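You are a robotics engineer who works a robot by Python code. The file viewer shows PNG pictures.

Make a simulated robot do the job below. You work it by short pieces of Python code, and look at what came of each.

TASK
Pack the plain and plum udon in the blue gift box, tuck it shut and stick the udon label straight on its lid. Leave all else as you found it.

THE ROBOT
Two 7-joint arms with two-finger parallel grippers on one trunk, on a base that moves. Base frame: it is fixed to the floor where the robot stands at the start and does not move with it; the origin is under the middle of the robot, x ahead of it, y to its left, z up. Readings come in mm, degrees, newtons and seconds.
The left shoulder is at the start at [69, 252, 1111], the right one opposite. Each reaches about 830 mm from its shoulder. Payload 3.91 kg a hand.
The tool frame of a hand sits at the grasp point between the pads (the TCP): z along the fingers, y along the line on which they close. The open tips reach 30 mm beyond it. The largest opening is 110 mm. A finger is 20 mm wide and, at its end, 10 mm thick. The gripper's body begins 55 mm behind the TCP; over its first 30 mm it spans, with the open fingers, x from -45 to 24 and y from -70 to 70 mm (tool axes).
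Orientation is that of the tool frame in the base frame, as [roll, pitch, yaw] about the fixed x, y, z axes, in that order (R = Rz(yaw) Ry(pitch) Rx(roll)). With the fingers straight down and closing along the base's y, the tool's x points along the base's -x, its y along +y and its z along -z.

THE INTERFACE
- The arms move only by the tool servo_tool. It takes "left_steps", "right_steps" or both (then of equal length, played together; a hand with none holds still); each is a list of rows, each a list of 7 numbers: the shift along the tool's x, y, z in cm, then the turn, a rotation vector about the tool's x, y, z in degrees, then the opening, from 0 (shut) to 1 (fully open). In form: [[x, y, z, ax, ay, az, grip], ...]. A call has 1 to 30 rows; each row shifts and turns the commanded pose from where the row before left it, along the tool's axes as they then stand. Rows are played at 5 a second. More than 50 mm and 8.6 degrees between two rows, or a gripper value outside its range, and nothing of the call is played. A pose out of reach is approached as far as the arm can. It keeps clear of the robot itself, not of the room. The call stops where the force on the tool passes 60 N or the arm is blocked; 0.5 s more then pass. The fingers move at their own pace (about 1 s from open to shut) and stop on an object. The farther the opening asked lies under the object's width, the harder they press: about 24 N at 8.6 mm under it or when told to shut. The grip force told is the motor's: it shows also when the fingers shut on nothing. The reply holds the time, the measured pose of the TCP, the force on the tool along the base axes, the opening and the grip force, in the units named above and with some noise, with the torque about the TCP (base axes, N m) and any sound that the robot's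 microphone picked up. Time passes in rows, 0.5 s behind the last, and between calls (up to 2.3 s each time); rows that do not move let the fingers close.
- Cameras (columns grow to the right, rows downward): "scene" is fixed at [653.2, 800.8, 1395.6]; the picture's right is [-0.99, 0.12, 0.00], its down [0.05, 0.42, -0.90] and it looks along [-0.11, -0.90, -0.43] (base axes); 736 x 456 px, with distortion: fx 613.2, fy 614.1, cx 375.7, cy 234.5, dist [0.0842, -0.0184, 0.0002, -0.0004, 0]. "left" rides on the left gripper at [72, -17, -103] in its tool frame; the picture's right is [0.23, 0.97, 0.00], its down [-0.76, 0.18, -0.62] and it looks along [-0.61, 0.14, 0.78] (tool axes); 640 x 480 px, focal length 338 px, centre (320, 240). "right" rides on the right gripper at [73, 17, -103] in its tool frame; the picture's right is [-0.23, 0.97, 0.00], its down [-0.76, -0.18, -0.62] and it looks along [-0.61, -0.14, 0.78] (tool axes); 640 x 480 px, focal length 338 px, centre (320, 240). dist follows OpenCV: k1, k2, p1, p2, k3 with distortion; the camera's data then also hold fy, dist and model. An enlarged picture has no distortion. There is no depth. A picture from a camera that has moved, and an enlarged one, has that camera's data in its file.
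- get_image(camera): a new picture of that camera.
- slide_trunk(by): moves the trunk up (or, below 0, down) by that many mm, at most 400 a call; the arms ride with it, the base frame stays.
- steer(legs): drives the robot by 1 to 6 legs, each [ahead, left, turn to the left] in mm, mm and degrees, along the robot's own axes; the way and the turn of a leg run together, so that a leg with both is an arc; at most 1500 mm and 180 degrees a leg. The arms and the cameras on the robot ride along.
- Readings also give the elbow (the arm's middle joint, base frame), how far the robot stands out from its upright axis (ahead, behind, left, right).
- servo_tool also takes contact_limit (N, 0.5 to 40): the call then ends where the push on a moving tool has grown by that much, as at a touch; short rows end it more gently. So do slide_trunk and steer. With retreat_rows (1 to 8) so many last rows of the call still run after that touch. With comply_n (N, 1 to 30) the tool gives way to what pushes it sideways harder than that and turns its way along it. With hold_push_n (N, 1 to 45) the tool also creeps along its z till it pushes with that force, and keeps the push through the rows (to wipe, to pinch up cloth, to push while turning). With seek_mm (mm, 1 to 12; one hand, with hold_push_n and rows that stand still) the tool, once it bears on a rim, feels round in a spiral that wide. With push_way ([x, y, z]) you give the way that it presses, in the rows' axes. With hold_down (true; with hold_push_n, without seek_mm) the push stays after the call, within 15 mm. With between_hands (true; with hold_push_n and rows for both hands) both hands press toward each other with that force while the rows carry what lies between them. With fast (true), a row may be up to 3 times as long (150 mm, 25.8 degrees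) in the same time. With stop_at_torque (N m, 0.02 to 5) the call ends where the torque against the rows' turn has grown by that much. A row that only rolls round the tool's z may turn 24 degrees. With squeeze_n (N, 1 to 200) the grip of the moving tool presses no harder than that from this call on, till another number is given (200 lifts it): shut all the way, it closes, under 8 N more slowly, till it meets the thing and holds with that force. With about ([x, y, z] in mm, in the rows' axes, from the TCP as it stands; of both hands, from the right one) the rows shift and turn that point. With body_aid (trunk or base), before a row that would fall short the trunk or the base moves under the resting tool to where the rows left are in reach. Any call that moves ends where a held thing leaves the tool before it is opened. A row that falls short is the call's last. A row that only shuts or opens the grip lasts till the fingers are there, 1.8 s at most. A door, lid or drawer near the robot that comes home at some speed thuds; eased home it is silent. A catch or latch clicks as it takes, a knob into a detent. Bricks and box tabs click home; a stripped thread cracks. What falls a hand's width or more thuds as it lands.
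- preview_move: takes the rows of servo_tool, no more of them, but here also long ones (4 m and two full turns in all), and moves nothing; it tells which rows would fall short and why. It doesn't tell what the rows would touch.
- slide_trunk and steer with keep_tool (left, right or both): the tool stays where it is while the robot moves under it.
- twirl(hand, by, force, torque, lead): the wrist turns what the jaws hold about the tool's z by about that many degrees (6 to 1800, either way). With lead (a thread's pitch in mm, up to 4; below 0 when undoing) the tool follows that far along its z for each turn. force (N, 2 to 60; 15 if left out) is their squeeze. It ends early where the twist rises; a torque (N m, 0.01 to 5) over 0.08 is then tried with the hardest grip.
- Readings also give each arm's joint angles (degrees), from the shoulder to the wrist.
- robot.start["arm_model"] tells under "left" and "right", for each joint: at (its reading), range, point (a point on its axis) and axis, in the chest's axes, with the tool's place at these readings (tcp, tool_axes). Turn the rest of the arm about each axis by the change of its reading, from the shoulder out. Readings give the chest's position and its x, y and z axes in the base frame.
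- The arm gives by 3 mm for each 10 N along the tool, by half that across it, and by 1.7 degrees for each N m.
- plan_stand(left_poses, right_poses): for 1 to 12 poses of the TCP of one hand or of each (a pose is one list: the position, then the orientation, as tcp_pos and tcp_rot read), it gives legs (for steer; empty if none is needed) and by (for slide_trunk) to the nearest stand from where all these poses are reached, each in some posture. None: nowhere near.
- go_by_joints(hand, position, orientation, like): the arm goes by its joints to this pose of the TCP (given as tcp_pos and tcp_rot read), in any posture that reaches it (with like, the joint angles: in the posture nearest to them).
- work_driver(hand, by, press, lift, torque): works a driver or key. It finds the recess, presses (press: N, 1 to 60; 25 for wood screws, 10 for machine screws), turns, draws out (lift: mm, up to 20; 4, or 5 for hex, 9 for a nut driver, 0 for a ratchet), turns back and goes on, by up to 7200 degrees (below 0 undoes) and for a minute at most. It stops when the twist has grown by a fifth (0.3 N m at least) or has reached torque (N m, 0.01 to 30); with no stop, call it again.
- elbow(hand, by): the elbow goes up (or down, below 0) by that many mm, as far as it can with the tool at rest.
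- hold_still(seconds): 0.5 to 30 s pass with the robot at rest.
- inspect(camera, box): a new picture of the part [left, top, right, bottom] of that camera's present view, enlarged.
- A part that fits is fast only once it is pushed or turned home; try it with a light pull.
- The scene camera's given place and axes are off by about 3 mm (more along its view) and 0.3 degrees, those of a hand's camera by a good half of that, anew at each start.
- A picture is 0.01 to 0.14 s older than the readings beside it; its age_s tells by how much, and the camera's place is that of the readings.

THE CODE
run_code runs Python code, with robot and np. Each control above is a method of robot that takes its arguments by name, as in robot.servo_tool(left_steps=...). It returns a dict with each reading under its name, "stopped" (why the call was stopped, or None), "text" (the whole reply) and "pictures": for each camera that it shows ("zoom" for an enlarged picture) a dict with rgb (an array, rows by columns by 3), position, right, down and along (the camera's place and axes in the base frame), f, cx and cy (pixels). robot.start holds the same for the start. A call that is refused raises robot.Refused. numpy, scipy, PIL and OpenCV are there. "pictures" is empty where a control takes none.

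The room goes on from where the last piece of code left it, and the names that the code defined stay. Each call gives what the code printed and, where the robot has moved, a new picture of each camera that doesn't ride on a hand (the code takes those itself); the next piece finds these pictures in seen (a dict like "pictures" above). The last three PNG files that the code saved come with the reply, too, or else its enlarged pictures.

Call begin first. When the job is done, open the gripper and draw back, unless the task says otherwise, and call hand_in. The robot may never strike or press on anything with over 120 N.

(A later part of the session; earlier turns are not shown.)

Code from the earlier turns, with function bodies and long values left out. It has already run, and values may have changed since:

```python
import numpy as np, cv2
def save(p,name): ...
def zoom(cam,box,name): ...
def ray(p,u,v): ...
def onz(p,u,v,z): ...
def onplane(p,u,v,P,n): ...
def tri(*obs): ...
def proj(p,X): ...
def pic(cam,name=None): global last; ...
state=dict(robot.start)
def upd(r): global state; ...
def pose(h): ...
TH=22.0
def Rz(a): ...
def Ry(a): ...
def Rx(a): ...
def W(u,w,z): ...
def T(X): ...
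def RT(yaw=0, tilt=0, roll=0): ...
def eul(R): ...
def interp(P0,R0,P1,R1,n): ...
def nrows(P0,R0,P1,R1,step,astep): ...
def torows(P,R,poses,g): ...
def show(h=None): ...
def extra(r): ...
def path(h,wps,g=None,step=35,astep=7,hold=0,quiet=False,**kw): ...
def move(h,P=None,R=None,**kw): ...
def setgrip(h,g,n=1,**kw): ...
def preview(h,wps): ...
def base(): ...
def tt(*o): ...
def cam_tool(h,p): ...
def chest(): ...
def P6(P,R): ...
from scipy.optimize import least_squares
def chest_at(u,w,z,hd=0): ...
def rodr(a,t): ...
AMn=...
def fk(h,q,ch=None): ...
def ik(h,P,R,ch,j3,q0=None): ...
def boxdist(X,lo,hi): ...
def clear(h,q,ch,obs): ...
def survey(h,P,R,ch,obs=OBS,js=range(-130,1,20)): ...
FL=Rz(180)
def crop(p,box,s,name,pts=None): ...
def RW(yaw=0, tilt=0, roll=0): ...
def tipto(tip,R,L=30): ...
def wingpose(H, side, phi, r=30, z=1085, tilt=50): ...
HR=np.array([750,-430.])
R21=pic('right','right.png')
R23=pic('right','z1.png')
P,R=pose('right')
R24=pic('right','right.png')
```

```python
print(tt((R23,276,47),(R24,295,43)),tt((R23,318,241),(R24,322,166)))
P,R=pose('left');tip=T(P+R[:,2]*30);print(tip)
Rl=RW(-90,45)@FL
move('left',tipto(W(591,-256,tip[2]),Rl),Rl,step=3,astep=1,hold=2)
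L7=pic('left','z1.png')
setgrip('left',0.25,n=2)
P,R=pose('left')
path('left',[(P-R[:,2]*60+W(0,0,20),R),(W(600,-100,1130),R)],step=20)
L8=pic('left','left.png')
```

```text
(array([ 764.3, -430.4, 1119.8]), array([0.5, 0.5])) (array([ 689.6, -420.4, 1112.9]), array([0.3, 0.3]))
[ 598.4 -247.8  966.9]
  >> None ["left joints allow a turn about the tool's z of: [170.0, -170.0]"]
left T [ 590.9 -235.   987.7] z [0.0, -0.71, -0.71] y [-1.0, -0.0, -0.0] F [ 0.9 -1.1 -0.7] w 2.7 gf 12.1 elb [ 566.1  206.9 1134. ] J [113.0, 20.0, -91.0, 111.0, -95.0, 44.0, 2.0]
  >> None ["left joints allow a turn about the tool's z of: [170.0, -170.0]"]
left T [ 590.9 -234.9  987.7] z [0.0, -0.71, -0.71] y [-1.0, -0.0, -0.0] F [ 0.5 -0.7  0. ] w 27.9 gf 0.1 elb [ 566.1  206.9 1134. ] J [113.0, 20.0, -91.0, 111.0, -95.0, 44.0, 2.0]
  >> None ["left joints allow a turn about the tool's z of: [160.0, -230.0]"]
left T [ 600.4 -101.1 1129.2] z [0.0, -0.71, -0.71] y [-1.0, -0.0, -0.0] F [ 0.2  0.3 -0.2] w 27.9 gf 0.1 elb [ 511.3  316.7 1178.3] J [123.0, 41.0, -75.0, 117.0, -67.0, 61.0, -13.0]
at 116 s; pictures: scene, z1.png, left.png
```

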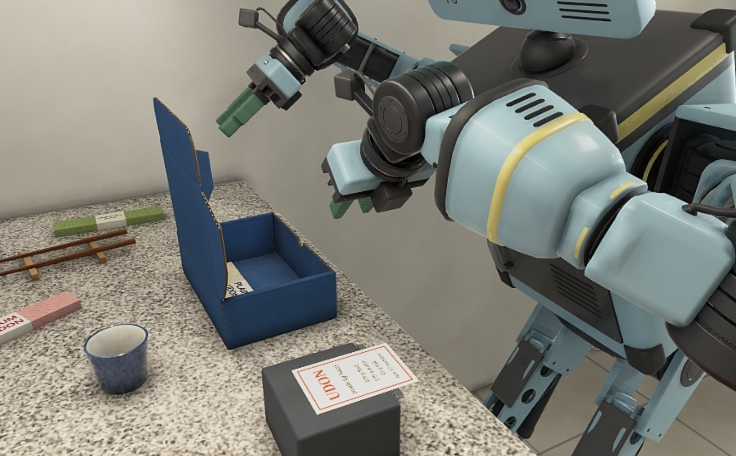

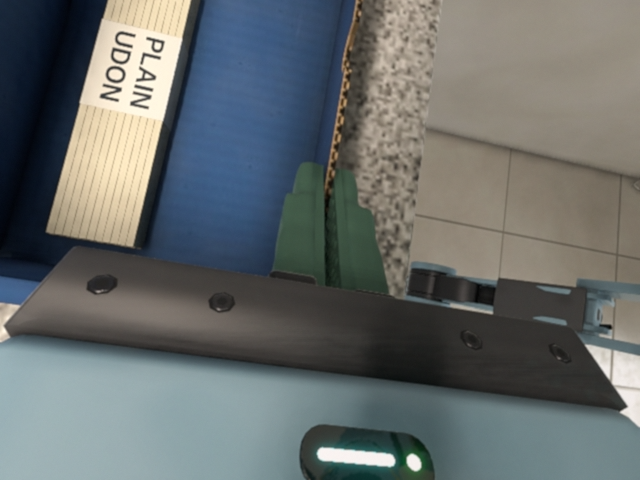

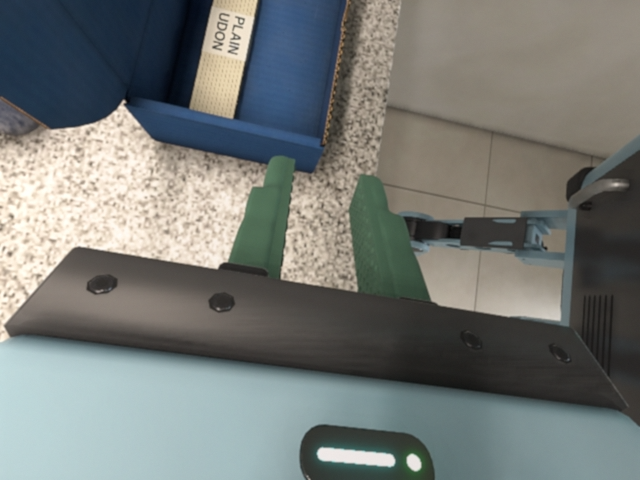

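```python
S=seen['scene']
print('box',[T(onz(L8,u,v,984)) for u,v in[(323,146),(347,0),(126,104)]])
print('chest corner',T(onplane(L8,566,195,W(0,-135-105,0),W(0,1,0))), 'knee',[T(onplane(L8,403,228,W(0,-135-115,0),W(0,1,0)))])
def ike(h,P,R,ch,ez,q0=None):
    m=AMn[h]
    def res(q):
        p,r,pts=fk(h,q,ch);return np.r_[p-P,100*(r-R).ravel(),0.05*(pts[3][2]-ez),0.01*(q[2]+70)]
    x0=np.clip(np.array(q0 if q0 is not None else [110,40,-70,80,-90,70,0],float),m['rg'][:,0]+1,m['rg'][:,1]-1)
    o=least_squares(res,x0,bounds=(m['rg'][:,0],m['rg'][:,1]),max_nfev=60)
    return o.x,np.linalg.norm(o.fun[:12])
OBS=dict(wall=([-1000,-1000,0],[2000,-827,3000]),lid=([748,-435,986],[766,-203,1202]),wing=([685,-432,986],[760,-415,1131]),top=([520,-830,0],[1125,900,912]))
def sim(h,poses,ch,ez=1150,obs=None):
    q=None
    for P,R in poses:
        q,e=ike(h,P,R,ch,ez,q);c,el,wr=clear(h,q,ch,obs or OBS)
        print('  e%.0f'%e,np.round(q).astype(int).tolist(),c,'elb',el.round(),'wr',wr.round())
Rq=RW(27,35)@FL
poses=[(W(700,-560,1100),RW(20,30)@FL),(W(820,-540,1080),RW(27,35)@FL),(W(930,-470,1040),Rq),(tipto(W(999,-378,980),Rq),Rq),(tipto(W(999,-378,917),Rq),Rq)]
for b in[(310,-250,1157,0),(310,-300,1157,0),(280,-250,1157,15),(280,-290,1157,20),(250,-280,1157,25)]:
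    print(b);sim('right',poses,chest_at(*b))
```

```text
box [array([ 589.9, -191. ,  984. ]), array([ 590.7, -328.1,  984. ]), array([ 746.5, -189.5,  984. ])]
chest corner [ 259.  -240.   882.5] knee [array([ 294.3, -250. ,  436.1])]
(310, -250, 1157, 0)
  e0 [101, 81, -50, 138, -89, 86, 38] {'wall': -70, 'lid': 121, 'wing': 109, 'top': 180} elb [ 445. -827. 1151.] wr [ 611. -593. 1265.]
  e0 [110, 68, -70, 119, -97, 73, 24] {'wall': -44, 'lid': 81, 'wing': 88, 'top': 168} elb [ 515. -801. 1150.] wr [ 723. -590. 1236.]
  e0 [113, 48, -81, 97, -103, 66, 24] {'wall': 28, 'lid': 53, 'wing': 72, 'top': 160} elb [ 611. -729. 1150.] wr [ 833. -520. 1196.]
  e0 [114, 31, -88, 81, -105, 60, 26] {'wall': 107, 'lid': 25, 'wing': 35, 'top': 124} elb [ 665. -650. 1150.] wr [ 887. -435. 1160.]
  e0 [115, 31, -101, 80, -104, 48, 30] {'wall': 111, 'lid': 25, 'wing': 31, 'top': 61} elb [ 667. -646. 1150.] wr [ 887. -435. 1097.]
(310, -300, 1157, 0)
  e0 [107, 70, -55, 140, -92, 91, 49] {'wall': -70, 'lid': 121, 'wing': 109, 'top': 171} elb [ 501. -857. 1150.] wr [ 611. -593. 1265.]
  e0 [111, 61, -70, 121, -101, 76, 33] {'wall': -70, 'lid': 81, 'wing': 88, 'top': 168} elb [ 550. -830. 1150.] wr [ 723. -590. 1236.]
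  e0 [113, 42, -81, 97, -106, 68, 30] {'wall': 6, 'lid': 53, 'wing': 72, 'top': 160} elb [ 634. -751. 1150.] wr [ 833. -520. 1196.]
  e0 [114, 25, -88, 78, -107, 61, 31] {'wall': 93, 'lid': 31, 'wing': 41, 'top': 124} elb [ 680. -664. 1150.] wr [ 887. -435. 1160.]
  e0 [115, 24, -101, 78, -106, 49, 35] {'wall': 97, 'lid': 30, 'wing': 37, 'top': 61} elb [ 682. -660. 1150.] wr [ 887. -435. 1097.]
(280, -250, 1157, 15)
  e0 [123, 105, -69, 142, -84, 85, 33] {'wall': -55, 'lid': 121, 'wing': 109, 'top': 186} elb [ 427. -812. 1150.] wr [ 611. -593. 1265.]
  e0 [126, 91, -85, 124, -94, 72, 23] {'wall': -38, 'lid': 81, 'wing': 88, 'top': 175} elb [ 507. -795. 1156.] wr [ 723. -590. 1236.]
  e0 [112, 70, -80, 105, -103, 66, 25] {'wall': 23, 'lid': 53, 'wing': 72, 'top': 160} elb [ 615. -734. 1150.] wr [ 833. -520. 1196.]
  e0 [114, 53, -88, 91, -107, 61, 30] {'wall': 94, 'lid': 30, 'wing': 40, 'top': 124} elb [ 678. -663. 1150.] wr [ 887. -435. 1160.]
  e0 [116, 53, -101, 91, -108, 50, 34] {'wall': 98, 'lid': 30, 'wing': 36, 'top': 61} elb [ 680. -659. 1149.] wr [ 887. -435. 1097.]
(280, -290, 1157, 20)
  e9 [123, 105, -66, 144, -81, 88, 40] {'wall': -70, 'lid': 119, 'wing': 112, 'top': 174} elb [ 472. -838. 1151.] wr [ 624. -598. 1271.]
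  e0 [129, 94, -87, 130, -96, 74, 30] {'wall': -64, 'lid': 81, 'wing': 88, 'top': 170} elb [ 536. -821. 1152.] wr [ 723. -590. 1236.]
  e0 [112, 73, -79, 110, -105, 68, 32] {'wall': 0, 'lid': 53, 'wing': 72, 'top': 160} elb [ 641. -757. 1150.] wr [ 833. -520. 1196.]
  e0 [114, 57, -88, 96, -110, 63, 37] {'wall': 74, 'lid': 39, 'wing': 48, 'top': 124} elb [ 703. -683. 1150.] wr [ 887. -435. 1160.]
  e0 [116, 56, -101, 95, -113, 52, 42] {'wall': 78, 'lid': 39, 'wing': 45, 'top': 61} elb [ 705. -679. 1149.] wr [ 887. -435. 1097.]
(250, -280, 1157, 25)
  e0 [120, 115, -65, 144, -84, 85, 35] {'wall': -61, 'lid': 121, 'wing': 109, 'top': 183} elb [ 434. -818. 1150.] wr [ 611. -593. 1265.]
  e0 [121, 101, -79, 126, -95, 73, 24] {'wall': -44, 'lid': 81, 'wing': 88, 'top': 168} elb [ 515. -801. 1150.] wr [ 723. -590. 1236.]
  e0 [110, 80, -78, 107, -103, 67, 27] {'wall': 17, 'lid': 53, 'wing': 72, 'top': 160} elb [ 622. -740. 1150.] wr [ 833. -520. 1196.]
  e0 [114, 64, -88, 93, -108, 61, 32] {'wall': 88, 'lid': 33, 'wing': 43, 'top': 124} elb [ 685. -669. 1150.] wr [ 887. -435. 1160.]
  e0 [116, 63, -102, 93, -110, 50, 37] {'wall': 91, 'lid': 33, 'wing': 39, 'top': 61} elb [ 688. -666. 1149.] wr [ 887. -435. 1097.]
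at 116 s; pictures: none, as the robot has not moved
```

```python
Rq=RW(26,36)@FL
print('back');sim('right',[(W(660,-430,1165),RW(-5,45)@FL),(W(720,-490,1120),RW(10,40)@FL),(W(760,-490,1060),Rq)],chest_at(120,-190,1157))
for b in[(310,-190,1157),(340,-190,1157),(330,-220,1157)]:
    print(b);sim('right',[(W(940,-490,1060),Rq),(tipto(W(999,-378,980),Rq),Rq),(tipto(W(999,-378,917),Rq),Rq)],chest_at(*b))
```

```text
back
  e0 [111, 47, -57, 118, -122, 102, 62] {'wall': 89, 'lid': 112, 'wing': 92, 'top': 188} elb [ 422. -668. 1150.] wr [ 526. -418. 1299.]
  e0 [111, 56, -66, 103, -110, 79, 35] {'wall': 56, 'lid': 63, 'wing': 49, 'top': 203} elb [ 386. -701. 1150.] wr [ 600. -511. 1266.]
  e0 [113, 53, -77, 89, -97, 67, 10] {'wall': 66, 'lid': 40, 'wing': 34, 'top': 179} elb [ 399. -691. 1150.] wr [ 660. -539. 1214.]
(310, -190, 1157)
  e0 [112, 55, -77, 92, -98, 67, 12] {'wall': 61, 'lid': 72, 'wing': 96, 'top': 168} elb [ 582. -696. 1150.] wr [ 840. -539. 1214.]
  e0 [114, 39, -88, 84, -103, 58, 22] {'wall': 129, 'lid': 14, 'wing': 24, 'top': 123} elb [ 643. -628. 1150.] wr [ 883. -435. 1158.]
  e0 [115, 38, -102, 83, -102, 46, 25] {'wall': 133, 'lid': 14, 'wing': 20, 'top': 60} elb [ 645. -624. 1150.] wr [ 883. -435. 1095.]
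(340, -190, 1157)
  e0 [112, 59, -77, 100, -98, 67, 16] {'wall': 45, 'lid': 73, 'wing': 96, 'top': 168} elb [ 592. -712. 1150.] wr [ 840. -539. 1214.]
  e0 [114, 43, -88, 92, -106, 59, 27] {'wall': 110, 'lid': 21, 'wing': 31, 'top': 123} elb [ 659. -647. 1150.] wr [ 883. -435. 1158.]
  e0 [115, 42, -101, 91, -107, 47, 32] {'wall': 114, 'lid': 21, 'wing': 27, 'top': 60} elb [ 662. -643. 1150.] wr [ 883. -435. 1095.]
(330, -220, 1157)
  e0 [113, 54, -77, 98, -100, 68, 19] {'wall': 31, 'lid': 73, 'wing': 96, 'top': 168} elb [ 602. -726. 1150.] wr [ 840. -539. 1214.]
  e0 [114, 38, -88, 89, -107, 59, 29] {'wall': 103, 'lid': 24, 'wing': 33, 'top': 123} elb [ 666. -654. 1150.] wr [ 883. -435. 1158.]
  e0 [115, 37, -101, 88, -108, 48, 34] {'wall': 107, 'lid': 23, 'wing': 30, 'top': 60} elb [ 668. -650. 1150.] wr [ 883. -435. 1095.]
at 116 s; pictures: none, as the robot has not moved
```

```python
def base():
    x,y,hd=state['robot x, y, heading'];b=T([x,y,0]);print('base T',b[:2],'hd %.1f'%(hd-TH),'trunk',state['trunk travel left (down, up)'],'out',state['stands out'],'rightmost w %.0f'%(b[1]-state['stands out'][3]),'chest',T(state['chest position']))
def drive(a,l,t=0,**kw):
    r=upd(robot.steer(legs=[[a,l,t]],**kw));extra(r);base();show();return r
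def extra(r):
    keys=('clock','left_','right_','trunk travel','robot x','stands out','chest ','left joints allow','right joints allow','stopped in')
    t=[l for l in r['text'].split('\n') if not l.startswith(keys)]
    if t or r['stopped']: print('  >>',r['stopped'],t)
move('left',W(560,130,1200),RW(-45,20)@FL,g=1)
drive(-62,0)
Rq=RW(30,38)@FL
path('right',[(W(660,-490,1130),RW(15,42)@FL),(W(760,-505,1070),Rq)],g=0.7);base()
drive(140,-35)
R25=pic('right','right.png')
```

```text
left T [ 557.7  129.9 1200.8] z [0.24, -0.24, -0.94] y [-0.7, -0.71, 0.01] F [ 0.6 -0.4  0.7] w 110.0 gf 0.0 elb [ 385.6  409.9 1226.1] J [147.0, 65.0, -76.0, 122.0, -61.0, 98.0, 20.0]
base T [ 120.8 -132.9] hd 0.5 trunk [-400.0, 114.0] out [491.0, 291.0, 613.0, 603.0] rightmost w -736 chest [ 169.6 -131.1 1145.9]
left T [ 497.   128.2 1199.1] z [0.24, -0.24, -0.94] y [-0.7, -0.71, 0.0] F [ 0.4 -0.6 -0.9] w 110.0 gf 0.0 elb [ 325.6  411.8 1226.3] J [147.0, 65.0, -76.0, 122.0, -61.0, 98.0, 20.0]
right T [ 582.  -414.2 1164.4] z [0.75, -0.14, -0.65] y [-0.18, -0.98, -0.0] F [-0.5 -0.4 -0.2] w 33.1 gf 0.1 elb [ 329.2 -669.4 1231.7] J [153.0, 64.0, -96.0, 137.0, -109.0, 90.0, 81.0]
right T [ 758.9 -505.1 1069.6] z [0.53, 0.31, -0.79] y [0.5, -0.87, -0.0] F [-0.6  0.8 -0.3] w 76.5 gf 0.1 elb [ 371.  -663.1 1176.5] J [129.0, 62.0, -94.0, 86.0, -80.0, 60.0, -6.0]
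base T [ 120.6 -132.9] hd 0.5 trunk [-400.0, 114.0] out [681.0, 290.0, 613.0, 595.0] rightmost w -728 chest [ 167.4 -133.2 1147.2]
base T [ 260.5 -167.5] hd 0.4 trunk [-402.0, 112.0] out [681.0, 290.0, 613.0, 596.0] rightmost w -763 chest [ 304.3 -167.  1147.5]
left T [ 632.5   93.8 1200.6] z [0.24, -0.24, -0.94] y [-0.7, -0.71, 0.0] F [ 0.8  0.2 -0.4] w 110.0 gf 0.2 elb [ 460.   373.8 1227. ] J [147.0, 65.0, -76.0, 122.0, -61.0, 98.0, 20.0]
right T [ 896.9 -538.  1069. ] z [0.54, 0.31, -0.78] y [0.5, -0.87, 0.0] F [-0.5 -0.1 -0.8] w 76.5 gf 0.1 elb [ 508.2 -700.4 1175.1] J [129.0, 62.0, -94.0, 86.0, -81.0, 59.0, -6.0]
at 124 s; pictures: scene, right.png
```

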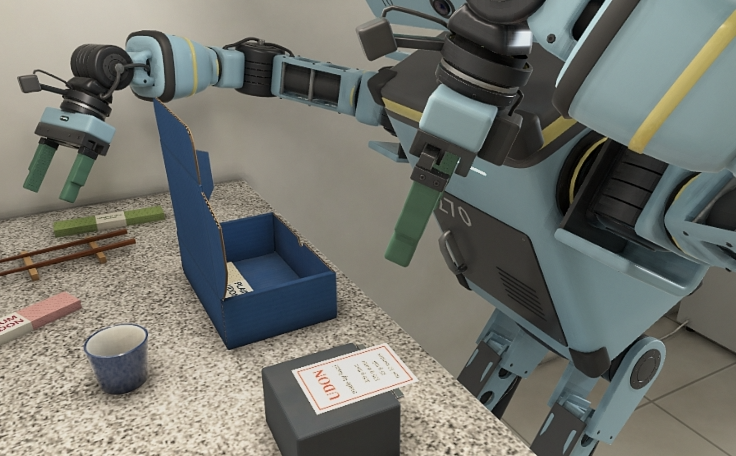

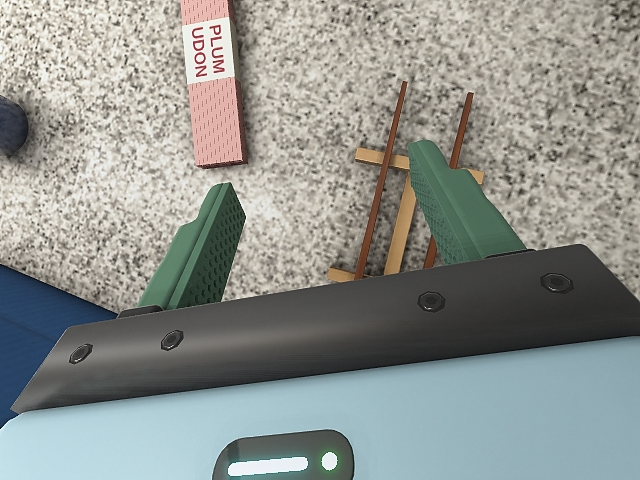

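```python
c=[T(onz(R25,u,v,925)) for u,v in[(183,25),(229,17),(234,77),(188,85),(195,166),(242,161)]];print(c)
move('right',W(900,-470,1050),RW(34,38)@FL);base()
drive(72,-32)
R26=pic('right','right.png')
c=[T(onz(R25,u,v,925)) for u,v in[(183,25),(229,17),(234,77),(188,85)]];C=np.mean(c,0);print(C)
Rq=RW(34,38)@FL
G=C-12*np.array([np.cos(np.radians(24)),np.sin(np.radians(24)),0])
sim('right',[(tipto(W(G[0],G[1],z),Rq),Rq) for z in(990,917)],chest(),ez=state['right_elbow'][2])
preview('right',[(tipto(W(G[0],G[1],z),Rq),Rq) for z in(990,917)])
```

```text
[array([1013. , -351.4,  925. ]), array([1029.6, -388.8,  925. ]), array([ 984.4, -409.3,  925. ]), array([ 966.8, -372.3,  925. ]), array([ 904.4, -400.8,  925. ]), array([ 921.2, -438.9,  925. ])]
right T [ 901.6 -470.6 1051. ] z [0.51, 0.34, -0.79] y [0.56, -0.83, 0.0] F [-0.   0.2 -0.2] w 76.5 gf 0.0 elb [ 533.9 -682.5 1171.5] J [126.0, 57.0, -94.0, 90.0, -84.0, 56.0, -1.0]
base T [ 260.7 -167.6] hd 0.4 trunk [-402.0, 112.0] out [687.0, 290.0, 613.0, 581.0] rightmost w -749 chest [ 305.1 -167.7 1148.4]
  >> stopped in leg 1: the robot was blocked (the scanner: something stands in the base's way); the commanded pose is now the measured one ['stops so far: 1']
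base T [ 326.7 -197.2] hd 0.1 trunk [-402.0, 112.0] out [687.0, 290.0, 613.0, 581.0] rightmost w -778 chest [ 368.2 -194.5 1148.6]
left T [ 696.4   66.6 1200.4] z [0.24, -0.24, -0.94] y [-0.7, -0.71, 0.0] F [-0.4  0.1  0.9] w 110.0 gf 0.0 elb [ 522.9  348.6 1231.9] J [147.0, 65.0, -76.0, 122.0, -61.0, 98.0, 20.0]
right T [ 962.9 -498.1 1050.4] z [0.51, 0.34, -0.79] y [0.56, -0.83, -0.0] F [-0.7  0.9 -0.8] w 76.5 gf 0.1 elb [ 592.3 -706.9 1172.8] J [126.0, 56.0, -94.0, 90.0, -84.0, 56.0, -1.0]
[ 998.5 -380.4  925. ]
  e0 [125, 45, -98, 92, -94, 51, 16] {'wall': 95, 'lid': 34, 'wing': 45, 'top': 130} elb [ 641. -662. 1172.] wr [ 875. -461. 1163.]
  e0 [126, 43, -113, 91, -95, 37, 19] {'wall': 104, 'lid': 33, 'wing': 38, 'top': 57} elb [ 648. -653. 1172.] wr [ 875. -461. 1090.]
every row is in reach
at 129 s; pictures: scene, right.png
```

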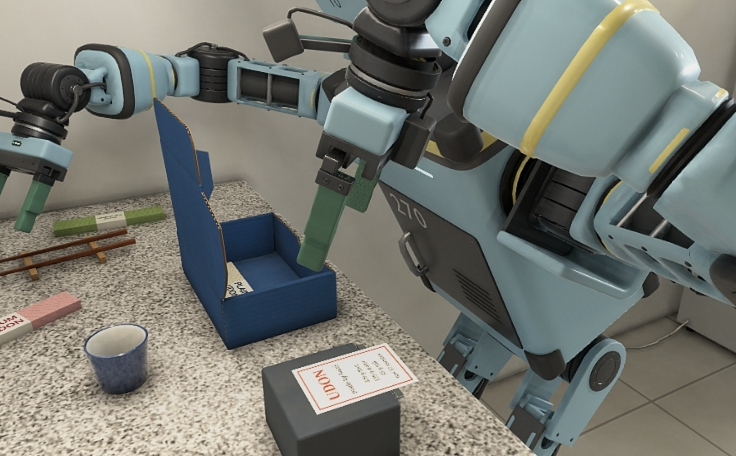

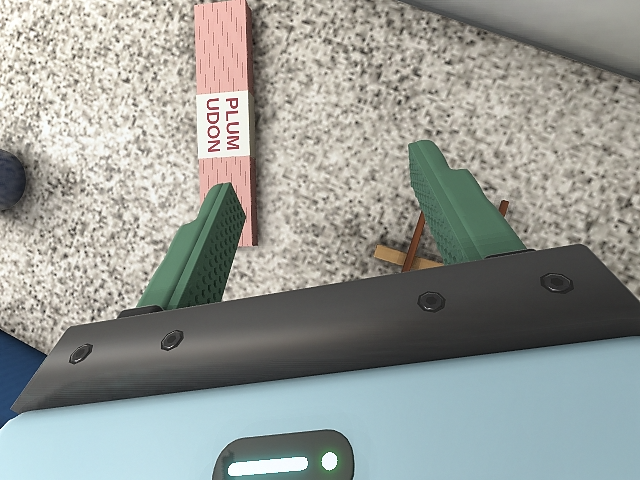

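```python
c=[T(onz(R26,u,v,925)) for u,v in[(196,95),(248,90),(250,156),(198,158)]];C=np.mean(c,0);print(C)
G=C-10*np.array([np.cos(np.radians(24)),np.sin(np.radians(24)),0])
Rq=RW(32,36)@FL
move('right',tipto(W(G[0],G[1],970),Rq),Rq,step=15,g=0.65)
R27=pic('right','right.png')
```

```text
[ 999.5 -379.1  925. ]
  >> None ['stops so far: 1']
right T [ 976.7 -391.7  992.9] z [0.5, 0.31, -0.81] y [0.53, -0.85, -0.01] F [-1.4 -0.6  0.2] w 71.9 gf 0.0 elb [ 649.6 -655.3 1164.8] J [123.0, 43.0, -98.0, 90.0, -96.0, 51.0, 19.0]
at 131 s; pictures: scene, right.png
```

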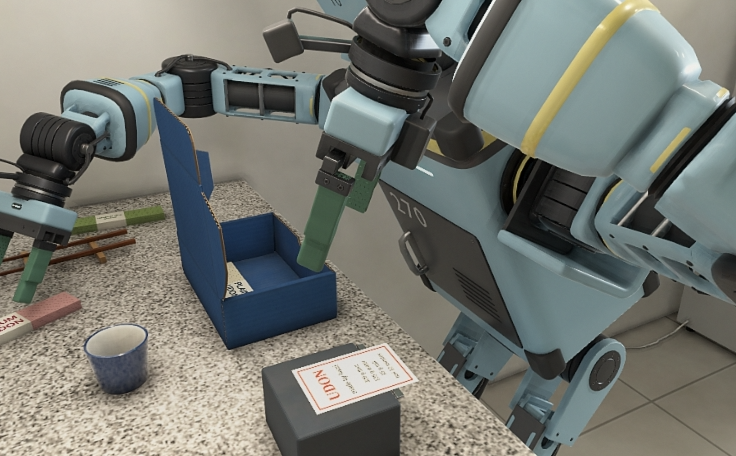

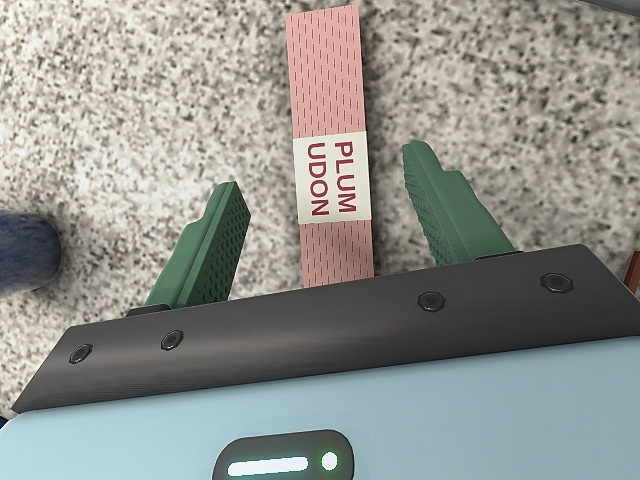

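```python
c=[T(onz(R27,u,v,925)) for u,v in[(293,138),(367,131),(371,220),(300,225)]];C=np.mean(c,0);print(C)
G=C-1*np.array([np.cos(np.radians(24)),np.sin(np.radians(24)),0])
Rq=RW(30,36)@FL
move('right',tipto(W(G[0],G[1],918),Rq),Rq,step=7,contact_limit=4)
setgrip('right',0,n=3,squeeze_n=14)
R28=pic('right','z1.png')
P,R=pose('right')
path('right',[(P+W(0,0,30),R),(P+W(0,-15,75),R)],step=12,hold=2)
R29=pic('right','right.png')
```

```text
[ 999.4 -380.9  925. ]
  >> None ['stops so far: 1']
right T [ 982.9 -391.6  942.7] z [0.51, 0.3, -0.81] y [0.51, -0.86, 0.0] F [-0.4  0.8 -0.1] w 71.9 gf 0.0 elb [ 651.1 -647.3 1142.1] J [118.0, 42.0, -100.0, 88.0, -102.0, 47.0, 22.0]
  >> None ['stops so far: 1']
right T [ 982.8 -391.9  942.4] z [0.51, 0.29, -0.81] y [0.5, -0.87, 0.01] F [ 0.4 -0.3  0.6] w 42.0 gf 14.5 elb [ 654.9 -648.7 1142.4] J [118.0, 42.0, -100.0, 88.0, -102.0, 47.0, 22.0]
  >> None ['stops so far: 1']
right T [ 981.5 -405.9 1016.7] z [0.51, 0.29, -0.81] y [0.5, -0.87, 0.01] F [-0.2  0.8 -0.9] w 42.0 gf 14.8 elb [ 646.8 -658.3 1177.1] J [125.0, 44.0, -97.0, 89.0, -95.0, 54.0, 18.0]
at 137 s; pictures: scene, z1.png, right.png
```

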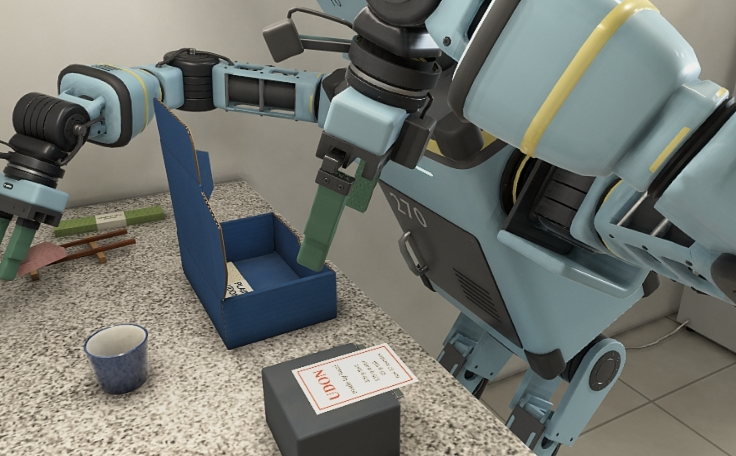

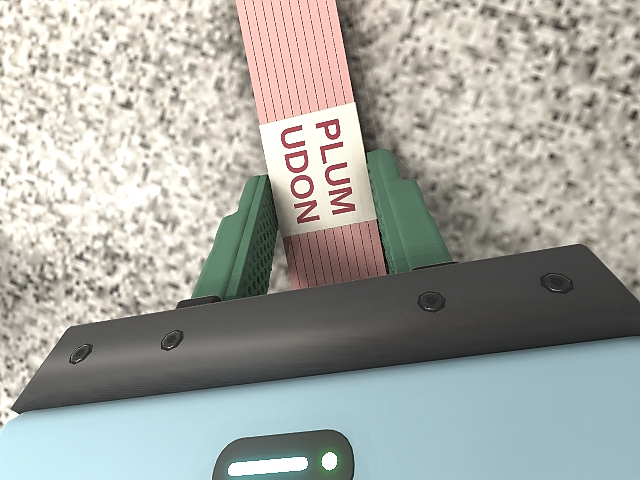

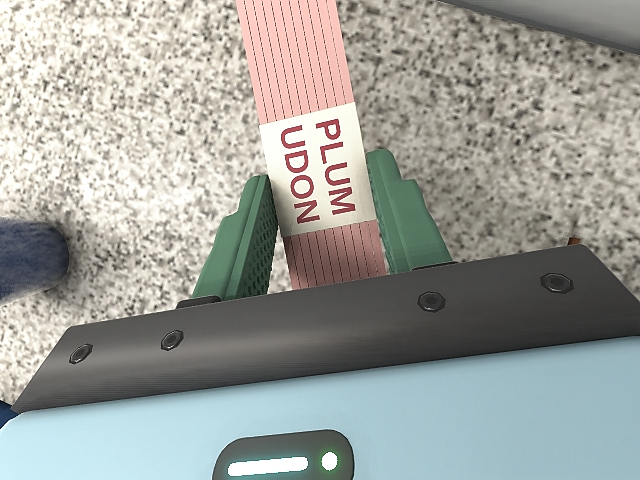

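```python
def extra(r):
    keys=('clock','left_','right_','trunk travel','robot x','stands out','chest ','left joints allow','right joints allow','stopped in','stops so far')
    t=[l for l in r['text'].split('\n') if not l.startswith(keys)]
    if t or r['stopped']: print('  >>',r['stopped'],t)
move('right',W(975,-495,1040),RW(28,36)@FL,step=20);base()
drive(-66,30)
move('right',W(920,-570,1040),RW(10,36)@FL,step=20);base()
drive(-110,35)
R30=pic('right','right.png')
```

```text
right T [ 977.5 -494.5 1040.8] z [0.52, 0.28, -0.81] y [0.47, -0.88, 0.0] F [ 0.4  0.1 -2.1] w 42.0 gf 14.5 elb [ 608.8 -695.1 1172.2] J [125.0, 54.0, -94.0, 88.0, -89.0, 58.0, 7.0]
base T [ 326.7 -197.2] hd 0.1 trunk [-402.0, 112.0] out [689.0, 290.0, 613.0, 570.0] rightmost w -767 chest [ 368.8 -195.2 1149.6]
base T [ 258.4 -164.9] hd 0.2 trunk [-403.0, 111.0] out [690.0, 289.0, 613.0, 570.0] rightmost w -735 chest [ 302.7 -164.8 1149.6]
left T [ 632.3   95.7 1199.8] z [0.24, -0.24, -0.94] y [-0.7, -0.71, 0.0] F [-0.6  0.7  0.5] w 110.0 gf 0.0 elb [ 458.4  379.7 1229.2] J [146.0, 65.0, -76.0, 122.0, -62.0, 98.0, 20.0]
right T [ 911.  -465.7 1039.9] z [0.52, 0.28, -0.81] y [0.47, -0.88, 0.0] F [ 0.5  1.1 -1.7] w 42.0 gf 14.0 elb [ 542.9 -665.4 1171.1] J [125.0, 54.0, -94.0, 88.0, -89.0, 58.0, 7.0]
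right T [ 919.5 -570.3 1038. ] z [0.58, 0.1, -0.81] y [0.18, -0.98, 0.0] F [-0.1 -0.4 -1.7] w 42.0 gf 14.1 elb [ 514.  -683.7 1167.1] J [125.0, 59.0, -94.0, 82.0, -95.0, 60.0, 16.0]
base T [ 258.3 -164.8] hd 0.2 trunk [-403.0, 111.0] out [691.0, 290.0, 613.0, 586.0] rightmost w -751 chest [ 303.5 -165.3 1150.2]
base T [ 148.8 -131. ] hd 0.3 trunk [-403.0, 111.0] out [691.0, 289.0, 613.0, 587.0] rightmost w -718 chest [ 193.  -131.  1148.5]
left T [ 521.2  129.4 1201.3] z [0.24, -0.24, -0.94] y [-0.7, -0.71, 0.0] F [ 1.1 -0.3  0.5] w 110.0 gf 0.0 elb [ 347.1  413.  1227. ] J [146.0, 65.0, -76.0, 122.0, -62.0, 98.0, 20.0]
right T [ 810.3 -534.7 1037.4] z [0.58, 0.11, -0.81] y [0.18, -0.98, -0.0] F [-0.8 -0.2 -1.4] w 42.0 gf 13.5 elb [ 406.4 -651.1 1167.5] J [125.0, 59.0, -94.0, 82.0, -95.0, 60.0, 16.0]
at 144 s; pictures: scene, right.png
```

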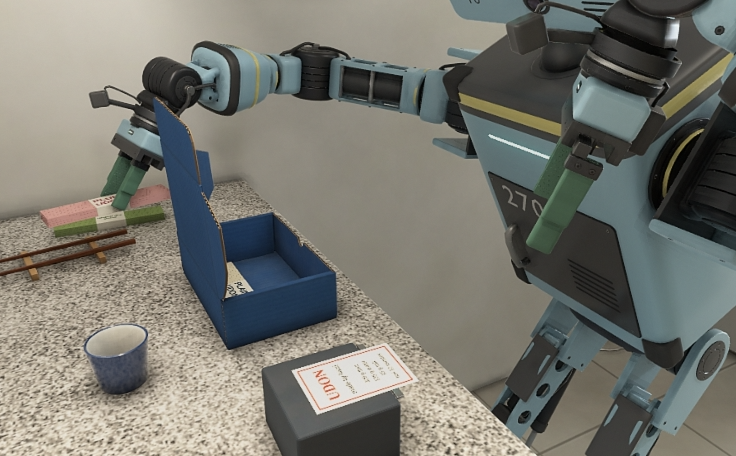

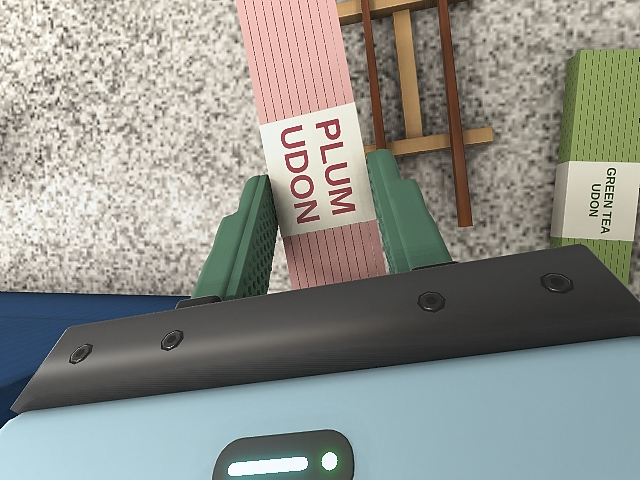

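```python
Rq=RW(0,36)@FL
path('right',[(tipto(W(680,-570,1000),Rq),Rq),(tipto(W(655,-570,935),Rq),Rq)],step=20);base()
move('right',tipto(W(655,-570,912),Rq),Rq,step=2,contact_limit=3)
P,R=pose('right');print('tip',T(P+R[:,2]*30))
setgrip('right',0.6,n=2)
Rg=RW(0,0)@FL
path('right',[(P+W(0,0,30),R),(tipto(W(655,-570,975),Rg),Rg)],step=15);base()
R31=pic('right','right.png')
```

```text
right T [ 636.  -569.2  962.7] z [0.59, 0.0, -0.81] y [0.0, -1.0, -0.0] F [-0.5  0.3 -0.6] w 42.0 gf 13.8 elb [ 254.  -715.2 1138.8] J [117.0, 88.0, -95.0, 121.0, -115.0, 57.0, 41.0]
base T [ 148.5 -130.9] hd 0.3 trunk [-403.0, 111.0] out [513.0, 290.0, 613.0, 650.0] rightmost w -781 chest [ 192.4 -131.7 1148.2]
  >> stopped in row 12 (right hand): the force on the tool changed by as much as was asked; the commanded pose now lies on the row's line, as far along as the tool got []
right T [ 638.6 -571.2  942.5] z [0.59, 0.0, -0.81] y [0.0, -1.0, -0.0] F [-0.9  0.4  1.2] w 42.0 gf 14.4 elb [ 254.5 -714.6 1135.5] J [115.0, 88.0, -96.0, 121.0, -118.0, 54.0, 42.0]
tip [ 656.3 -571.2  918.2]
right T [ 638.5 -571.3  942.4] z [0.59, 0.0, -0.81] y [0.0, -1.0, -0.0] F [ 0.7  0.3 -0.1] w 66.1 gf 0.1 elb [ 254.5 -714.6 1135.5] J [115.0, 88.0, -96.0, 121.0, -118.0, 54.0, 42.0]
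right T [ 654.8 -568.9 1006.4] z [-0.0, 0.0, -1.0] y [-0.01, -1.0, 0.0] F [ 0.3  0.1 -0.1] w 66.1 gf 0.0 elb [ 368.4 -679.8 1156.8] J [123.0, 67.0, -90.0, 93.0, -87.0, 96.0, 26.0]
base T [ 148.5 -130.8] hd 0.3 trunk [-403.0, 111.0] out [606.0, 288.0, 614.0, 611.0] rightmost w -742 chest [ 190.8 -131.  1151.1]
at 152 s; pictures: scene, right.png
```

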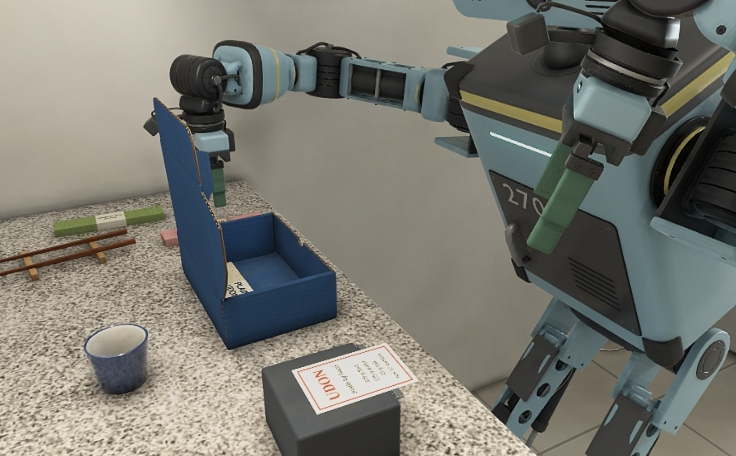

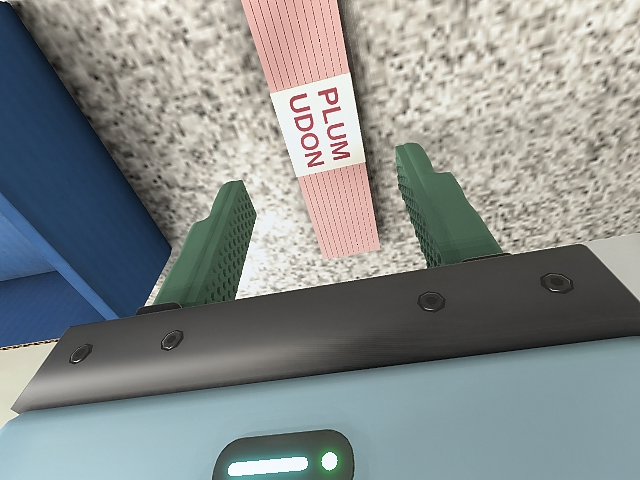

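```python
c=[T(onz(R31,u,v,925)) for u,v in[(270,93),(350,73),(365,163),(297,177)]];C=np.mean(c,0)
e=[T(onz(R31,u,v,925)) for u,v in[(241,0),(323,259),(338,0),(380,250)]]
d=(e[0]-e[1])+(e[2]-e[3]);yaw=np.degrees(np.arctan2(d[1],d[0]));print(C,yaw,e)
Rg=RW(yaw,0)@FL
move('right',tipto(W(C[0],C[1],940),Rg),Rg,step=15)
move('right',tipto(W(C[0],C[1],912.5),Rg),Rg,step=6,contact_limit=4)
setgrip('right',0,n=3,squeeze_n=12)
P,R=pose('right')
path('right',[(P+W(0,0,30),R),(W(620,-570,1060),R)],step=20)
drive(50,15)
Rp=RW(90,0)@FL
path('right',[(W(625,-540,1065),Rp),(W(630,-400,1065),Rp),(W(640,-316,1055),Rp)],step=25,astep=6);base()
R32=pic('right','right.png')
```

```text
[ 659.9 -570.3  925. ] 0.2140313524870029 [array([ 725.1, -549.3,  925. ]), array([ 566.9, -550.1,  925. ]), array([ 715.2, -591.2,  925. ]), array([ 565.9, -591.5,  925. ])]
right T [ 659.  -571.   966.9] z [0.0, -0.0, -1.0] y [0.01, -1.0, 0.0] F [-0.3  0.1  0.5] w 66.1 gf 0.0 elb [ 371.8 -677.6 1147.2] J [119.0, 67.0, -91.0, 93.0, -89.0, 91.0, 26.0]
right T [ 661.3 -570.3  943.1] z [0.0, -0.0, -1.0] y [0.01, -1.0, 0.0] F [ 0.3 -0.6 -0.4] w 66.1 gf 0.1 elb [ 371.7 -674.3 1140.7] J [116.0, 67.0, -91.0, 92.0, -90.0, 88.0, 25.0]
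right T [ 661.3 -570.3  943.3] z [0.0, -0.0, -1.0] y [-0.0, -1.0, 0.0] F [ 0.6 -1.2 -0.5] w 41.9 gf 10.8 elb [ 371.7 -674.3 1140.7] J [116.0, 67.0, -91.0, 92.0, -90.0, 88.0, 26.0]
right T [ 622.5 -569.9 1061.2] z [-0.0, 0.0, -1.0] y [-0.0, -1.0, -0.0] F [ 0.2  0.2 -1.5] w 41.9 gf 11.0 elb [ 347.6 -684.8 1176. ] J [127.0, 71.0, -85.0, 98.0, -84.0, 104.0, 28.0]
base T [ 193.8 -116.6] hd 0.5 trunk [-408.0, 107.0] out [574.0, 288.0, 614.0, 622.0] rightmost w -739 chest [ 238.1 -114.6 1153.5]
left T [ 567.   145.9 1200.5] z [0.24, -0.24, -0.94] y [-0.7, -0.71, 0.0] F [-0.3 -0.4  1. ] w 110.0 gf 0.1 elb [ 392.1  429.2 1231.4] J [146.0, 66.0, -76.0, 123.0, -62.0, 97.0, 20.0]
right T [ 670.  -555.5 1061.9] z [-0.0, 0.0, -1.0] y [-0.0, -1.0, -0.0] F [ 0.7  0.4 -0.8] w 41.9 gf 10.9 elb [ 397.5 -672.3 1173.4] J [127.0, 70.0, -85.0, 98.0, -84.0, 104.0, 28.0]
right T [ 643.7 -314.7 1054.5] z [-0.01, -0.0, -1.0] y [1.0, 0.0, -0.01] F [ 0.5 -0.4 -0.3] w 41.9 gf 10.8 elb [ 509.4 -586.1 1188.1] J [124.0, 47.0, -83.0, 114.0, -79.0, 100.0, -21.0]
base T [ 194.1 -116.5] hd 0.5 trunk [-408.0, 107.0] out [502.0, 287.0, 614.0, 540.0] rightmost w -656 chest [ 239.2 -115.6 1154.9]
at 166 s; pictures: scene, right.png
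```

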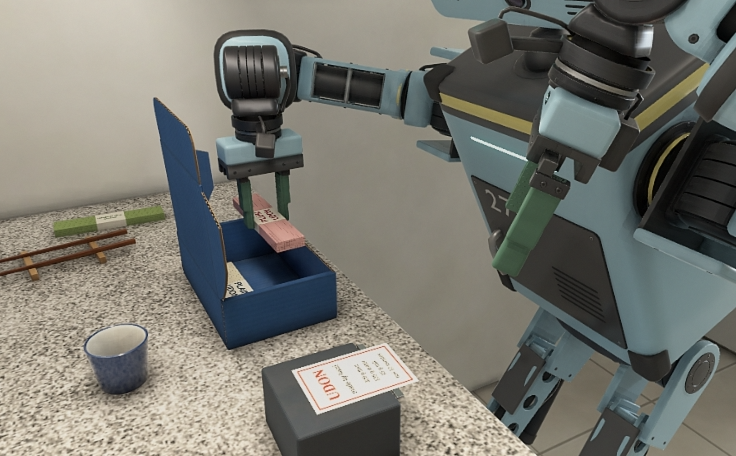

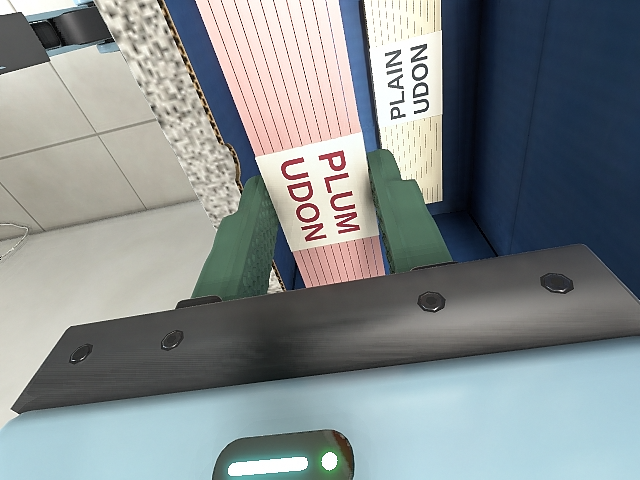

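```python
print('plain',[T(onz(R32,u,v,928)) for u,v in[(364,0),(379,127),(442,114),(441,31),(371,47),(442,201)]])
print('front',[T(onz(R32,u,v,984)) for u,v in[(160,0),(222,141),(243,188)]])
r=path('right',[(tipto(W(641,-315,985),Rp),Rp),(tipto(W(641,-315,935),Rp),Rp)],step=8,contact_limit=3)
R33=pic('right','right.png')
```

```text
plain [array([ 678.8, -260. ,  928. ]), array([ 678.6, -332.8,  928. ]), array([ 720.6, -333.3,  928. ]), array([ 720.3, -284.5,  928. ]), array([ 679.6, -283.6,  928. ]), array([ 720.3, -403. ,  928. ])]
front [array([ 590.4, -236.6,  984. ]), array([ 591.4, -299.8,  984. ]), array([ 592. , -329.2,  984. ])]
right T [ 639.  -315.6  965.4] z [-0.0, -0.0, -1.0] y [1.0, 0.0, -0.0] F [-0.2 -0.8 -2.1] w 41.9 gf 10.8 elb [ 504.6 -593.2 1149.3] J [117.0, 48.0, -89.0, 118.0, -89.0, 91.0, -20.0]
at 170 s; pictures: scene, right.png
```

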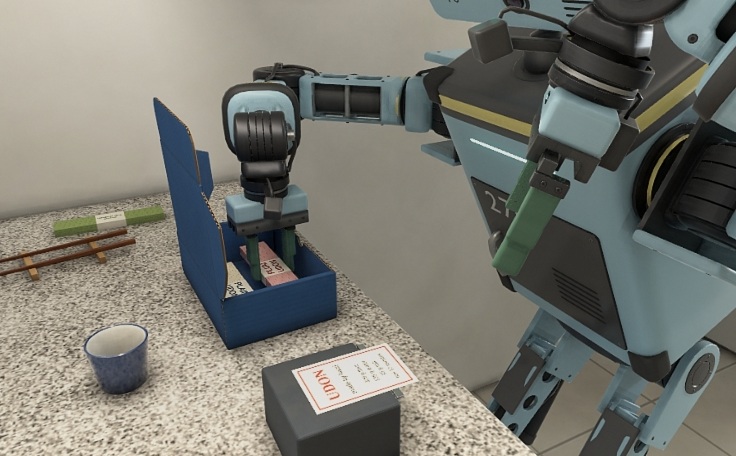

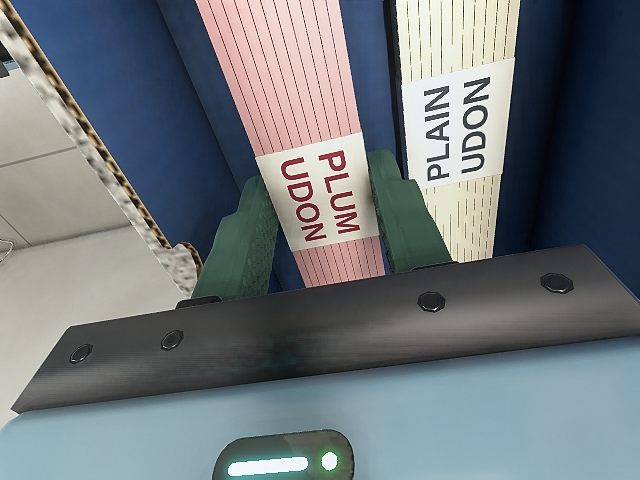

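```python
move('right',tipto(W(641.5,-315,909),Rp),Rp,step=2,contact_limit=3)
P,R=pose('right');print('tip',T(P+R[:,2]*30))
setgrip('right',0.44,n=2)
path('right',[(P+W(0,0,90),R),(W(640,-285,1130),RW(90,22)@FL)],step=15)
setgrip('right',1,squeeze_n=200)
R34=pic('right','right.png')
```

```text
>> stopped in row 12 (right hand): the force on the tool changed by as much as was asked; the commanded pose now lies on the row's line, as far along as the tool got []
right T [ 642.1 -316.   947.3] z [-0.0, -0.0, -1.0] y [1.0, 0.0, -0.0] F [-0.2  0.2  0.6] w 41.9 gf 11.0 elb [ 506.8 -591.6 1135.1] J [115.0, 48.0, -90.0, 117.0, -91.0, 90.0, -21.0]
tip [ 642.1 -316.   917.3]
right T [ 640.4 -316.8  947.5] z [-0.0, -0.0, -1.0] y [1.0, 0.0, -0.0] F [ 0.4  0.7 -0.4] w 48.4 gf 0.0 elb [ 506.8 -591.6 1135.1] J [114.0, 48.0, -90.0, 117.0, -91.0, 90.0, -20.0]
right T [ 640.6 -283.4 1129.7] z [0.01, 0.37, -0.93] y [1.0, -0.0, 0.0] F [ 0.3 -0.7  0.4] w 48.4 gf 0.0 elb [ 493.8 -602.4 1191.7] J [126.0, 50.0, -73.0, 111.0, -66.0, 90.0, -23.0]
right T [ 641.  -283.4 1129.9] z [0.0, 0.37, -0.93] y [1.0, -0.0, 0.0] F [ 0.2  0.5 -0.3] w 109.9 gf 0.2 elb [ 493.8 -602.4 1191.7] J [126.0, 50.0, -73.0, 111.0, -66.0, 90.0, -23.0]
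at 177 s; pictures: scene, right.png
```

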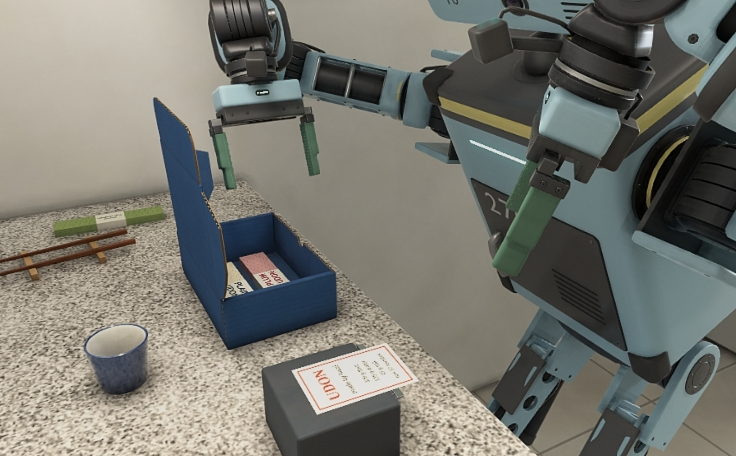

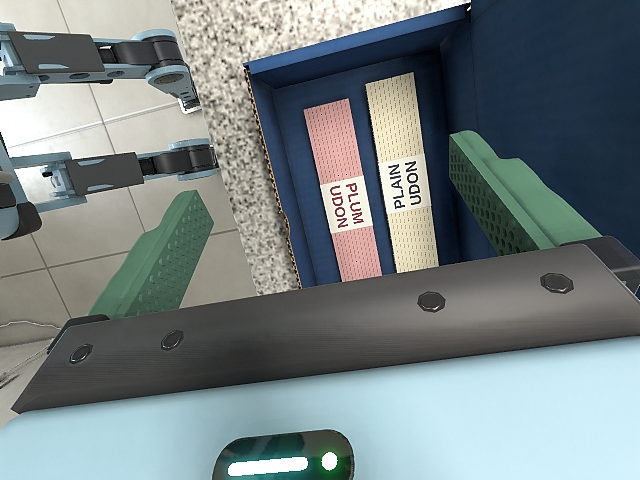

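```python
print('box',[T(onz(R34,u,v,984)) for u,v in[(244,64),(470,3),(251,76),(467,17),(300,286),(284,228)]])
print('packs',[T(onz(R34,u,v,928)) for u,v in[(304,109),(348,98),(365,84),(413,72)]])
Rr=RW(90,45)@FL
path('right',[(W(600,-400,1090),Rr),(tipto(W(591,-372,965),Rr)-Rr[:,2]*50,Rr)],g=0.3,step=25);base()
R35=pic('right','right.png')
HL=np.array([753,-201.])
move('left',*wingpose(HL,-1,0,r=95,z=1140),g=0.2)
setgrip('left',0.2,squeeze_n=200)
L9=pic('left','left.png')
```

```text
box [array([ 591. , -189.7,  984. ]), array([ 751.4, -189.5,  984. ]), array([ 593.9, -198.6,  984. ]), array([ 748.8, -197.2,  984. ]), array([ 590.7, -370.3,  984. ]), array([ 589.6, -316.4,  984. ])]
packs [array([ 621.4, -224.1,  928. ]), array([ 661.9, -223.8,  928. ]), array([ 678.6, -215.9,  928. ]), array([ 720.3, -215.8,  928. ])]
right T [ 591.3 -429.2 1021. ] z [0.0, 0.71, -0.71] y [1.0, -0.0, 0.0] F [-0.   0.2 -0.2] w 33.2 gf 0.0 elb [ 316.  -698.1 1137.7] J [99.0, 86.0, -70.0, 117.0, -50.0, 71.0, -64.0]
base T [ 194.1 -116.5] hd 0.5 trunk [-407.0, 107.0] out [450.0, 289.0, 614.0, 649.0] rightmost w -765 chest [ 239.6 -115.  1151. ]
left T [ 753.9  -82.6 1159.5] z [-0.01, -0.76, -0.64] y [-1.0, 0.01, 0.0] F [ 0.9 -0.2  0. ] w 54.8 gf 0.1 elb [ 559.1  272.9 1172.6] J [118.0, 29.0, -70.0, 82.0, -61.0, 70.0, -37.0]
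left T [ 753.9  -83.3 1158.7] z [-0.0, -0.77, -0.64] y [-1.0, 0.0, -0.0] F [-0.6  0.6  0.6] w 22.0 gf 0.1 elb [ 553.5  277.4 1170.5] J [118.0, 29.0, -70.0, 82.0, -61.0, 70.0, -37.0]
at 183 s; pictures: scene, right.png, left.png
```

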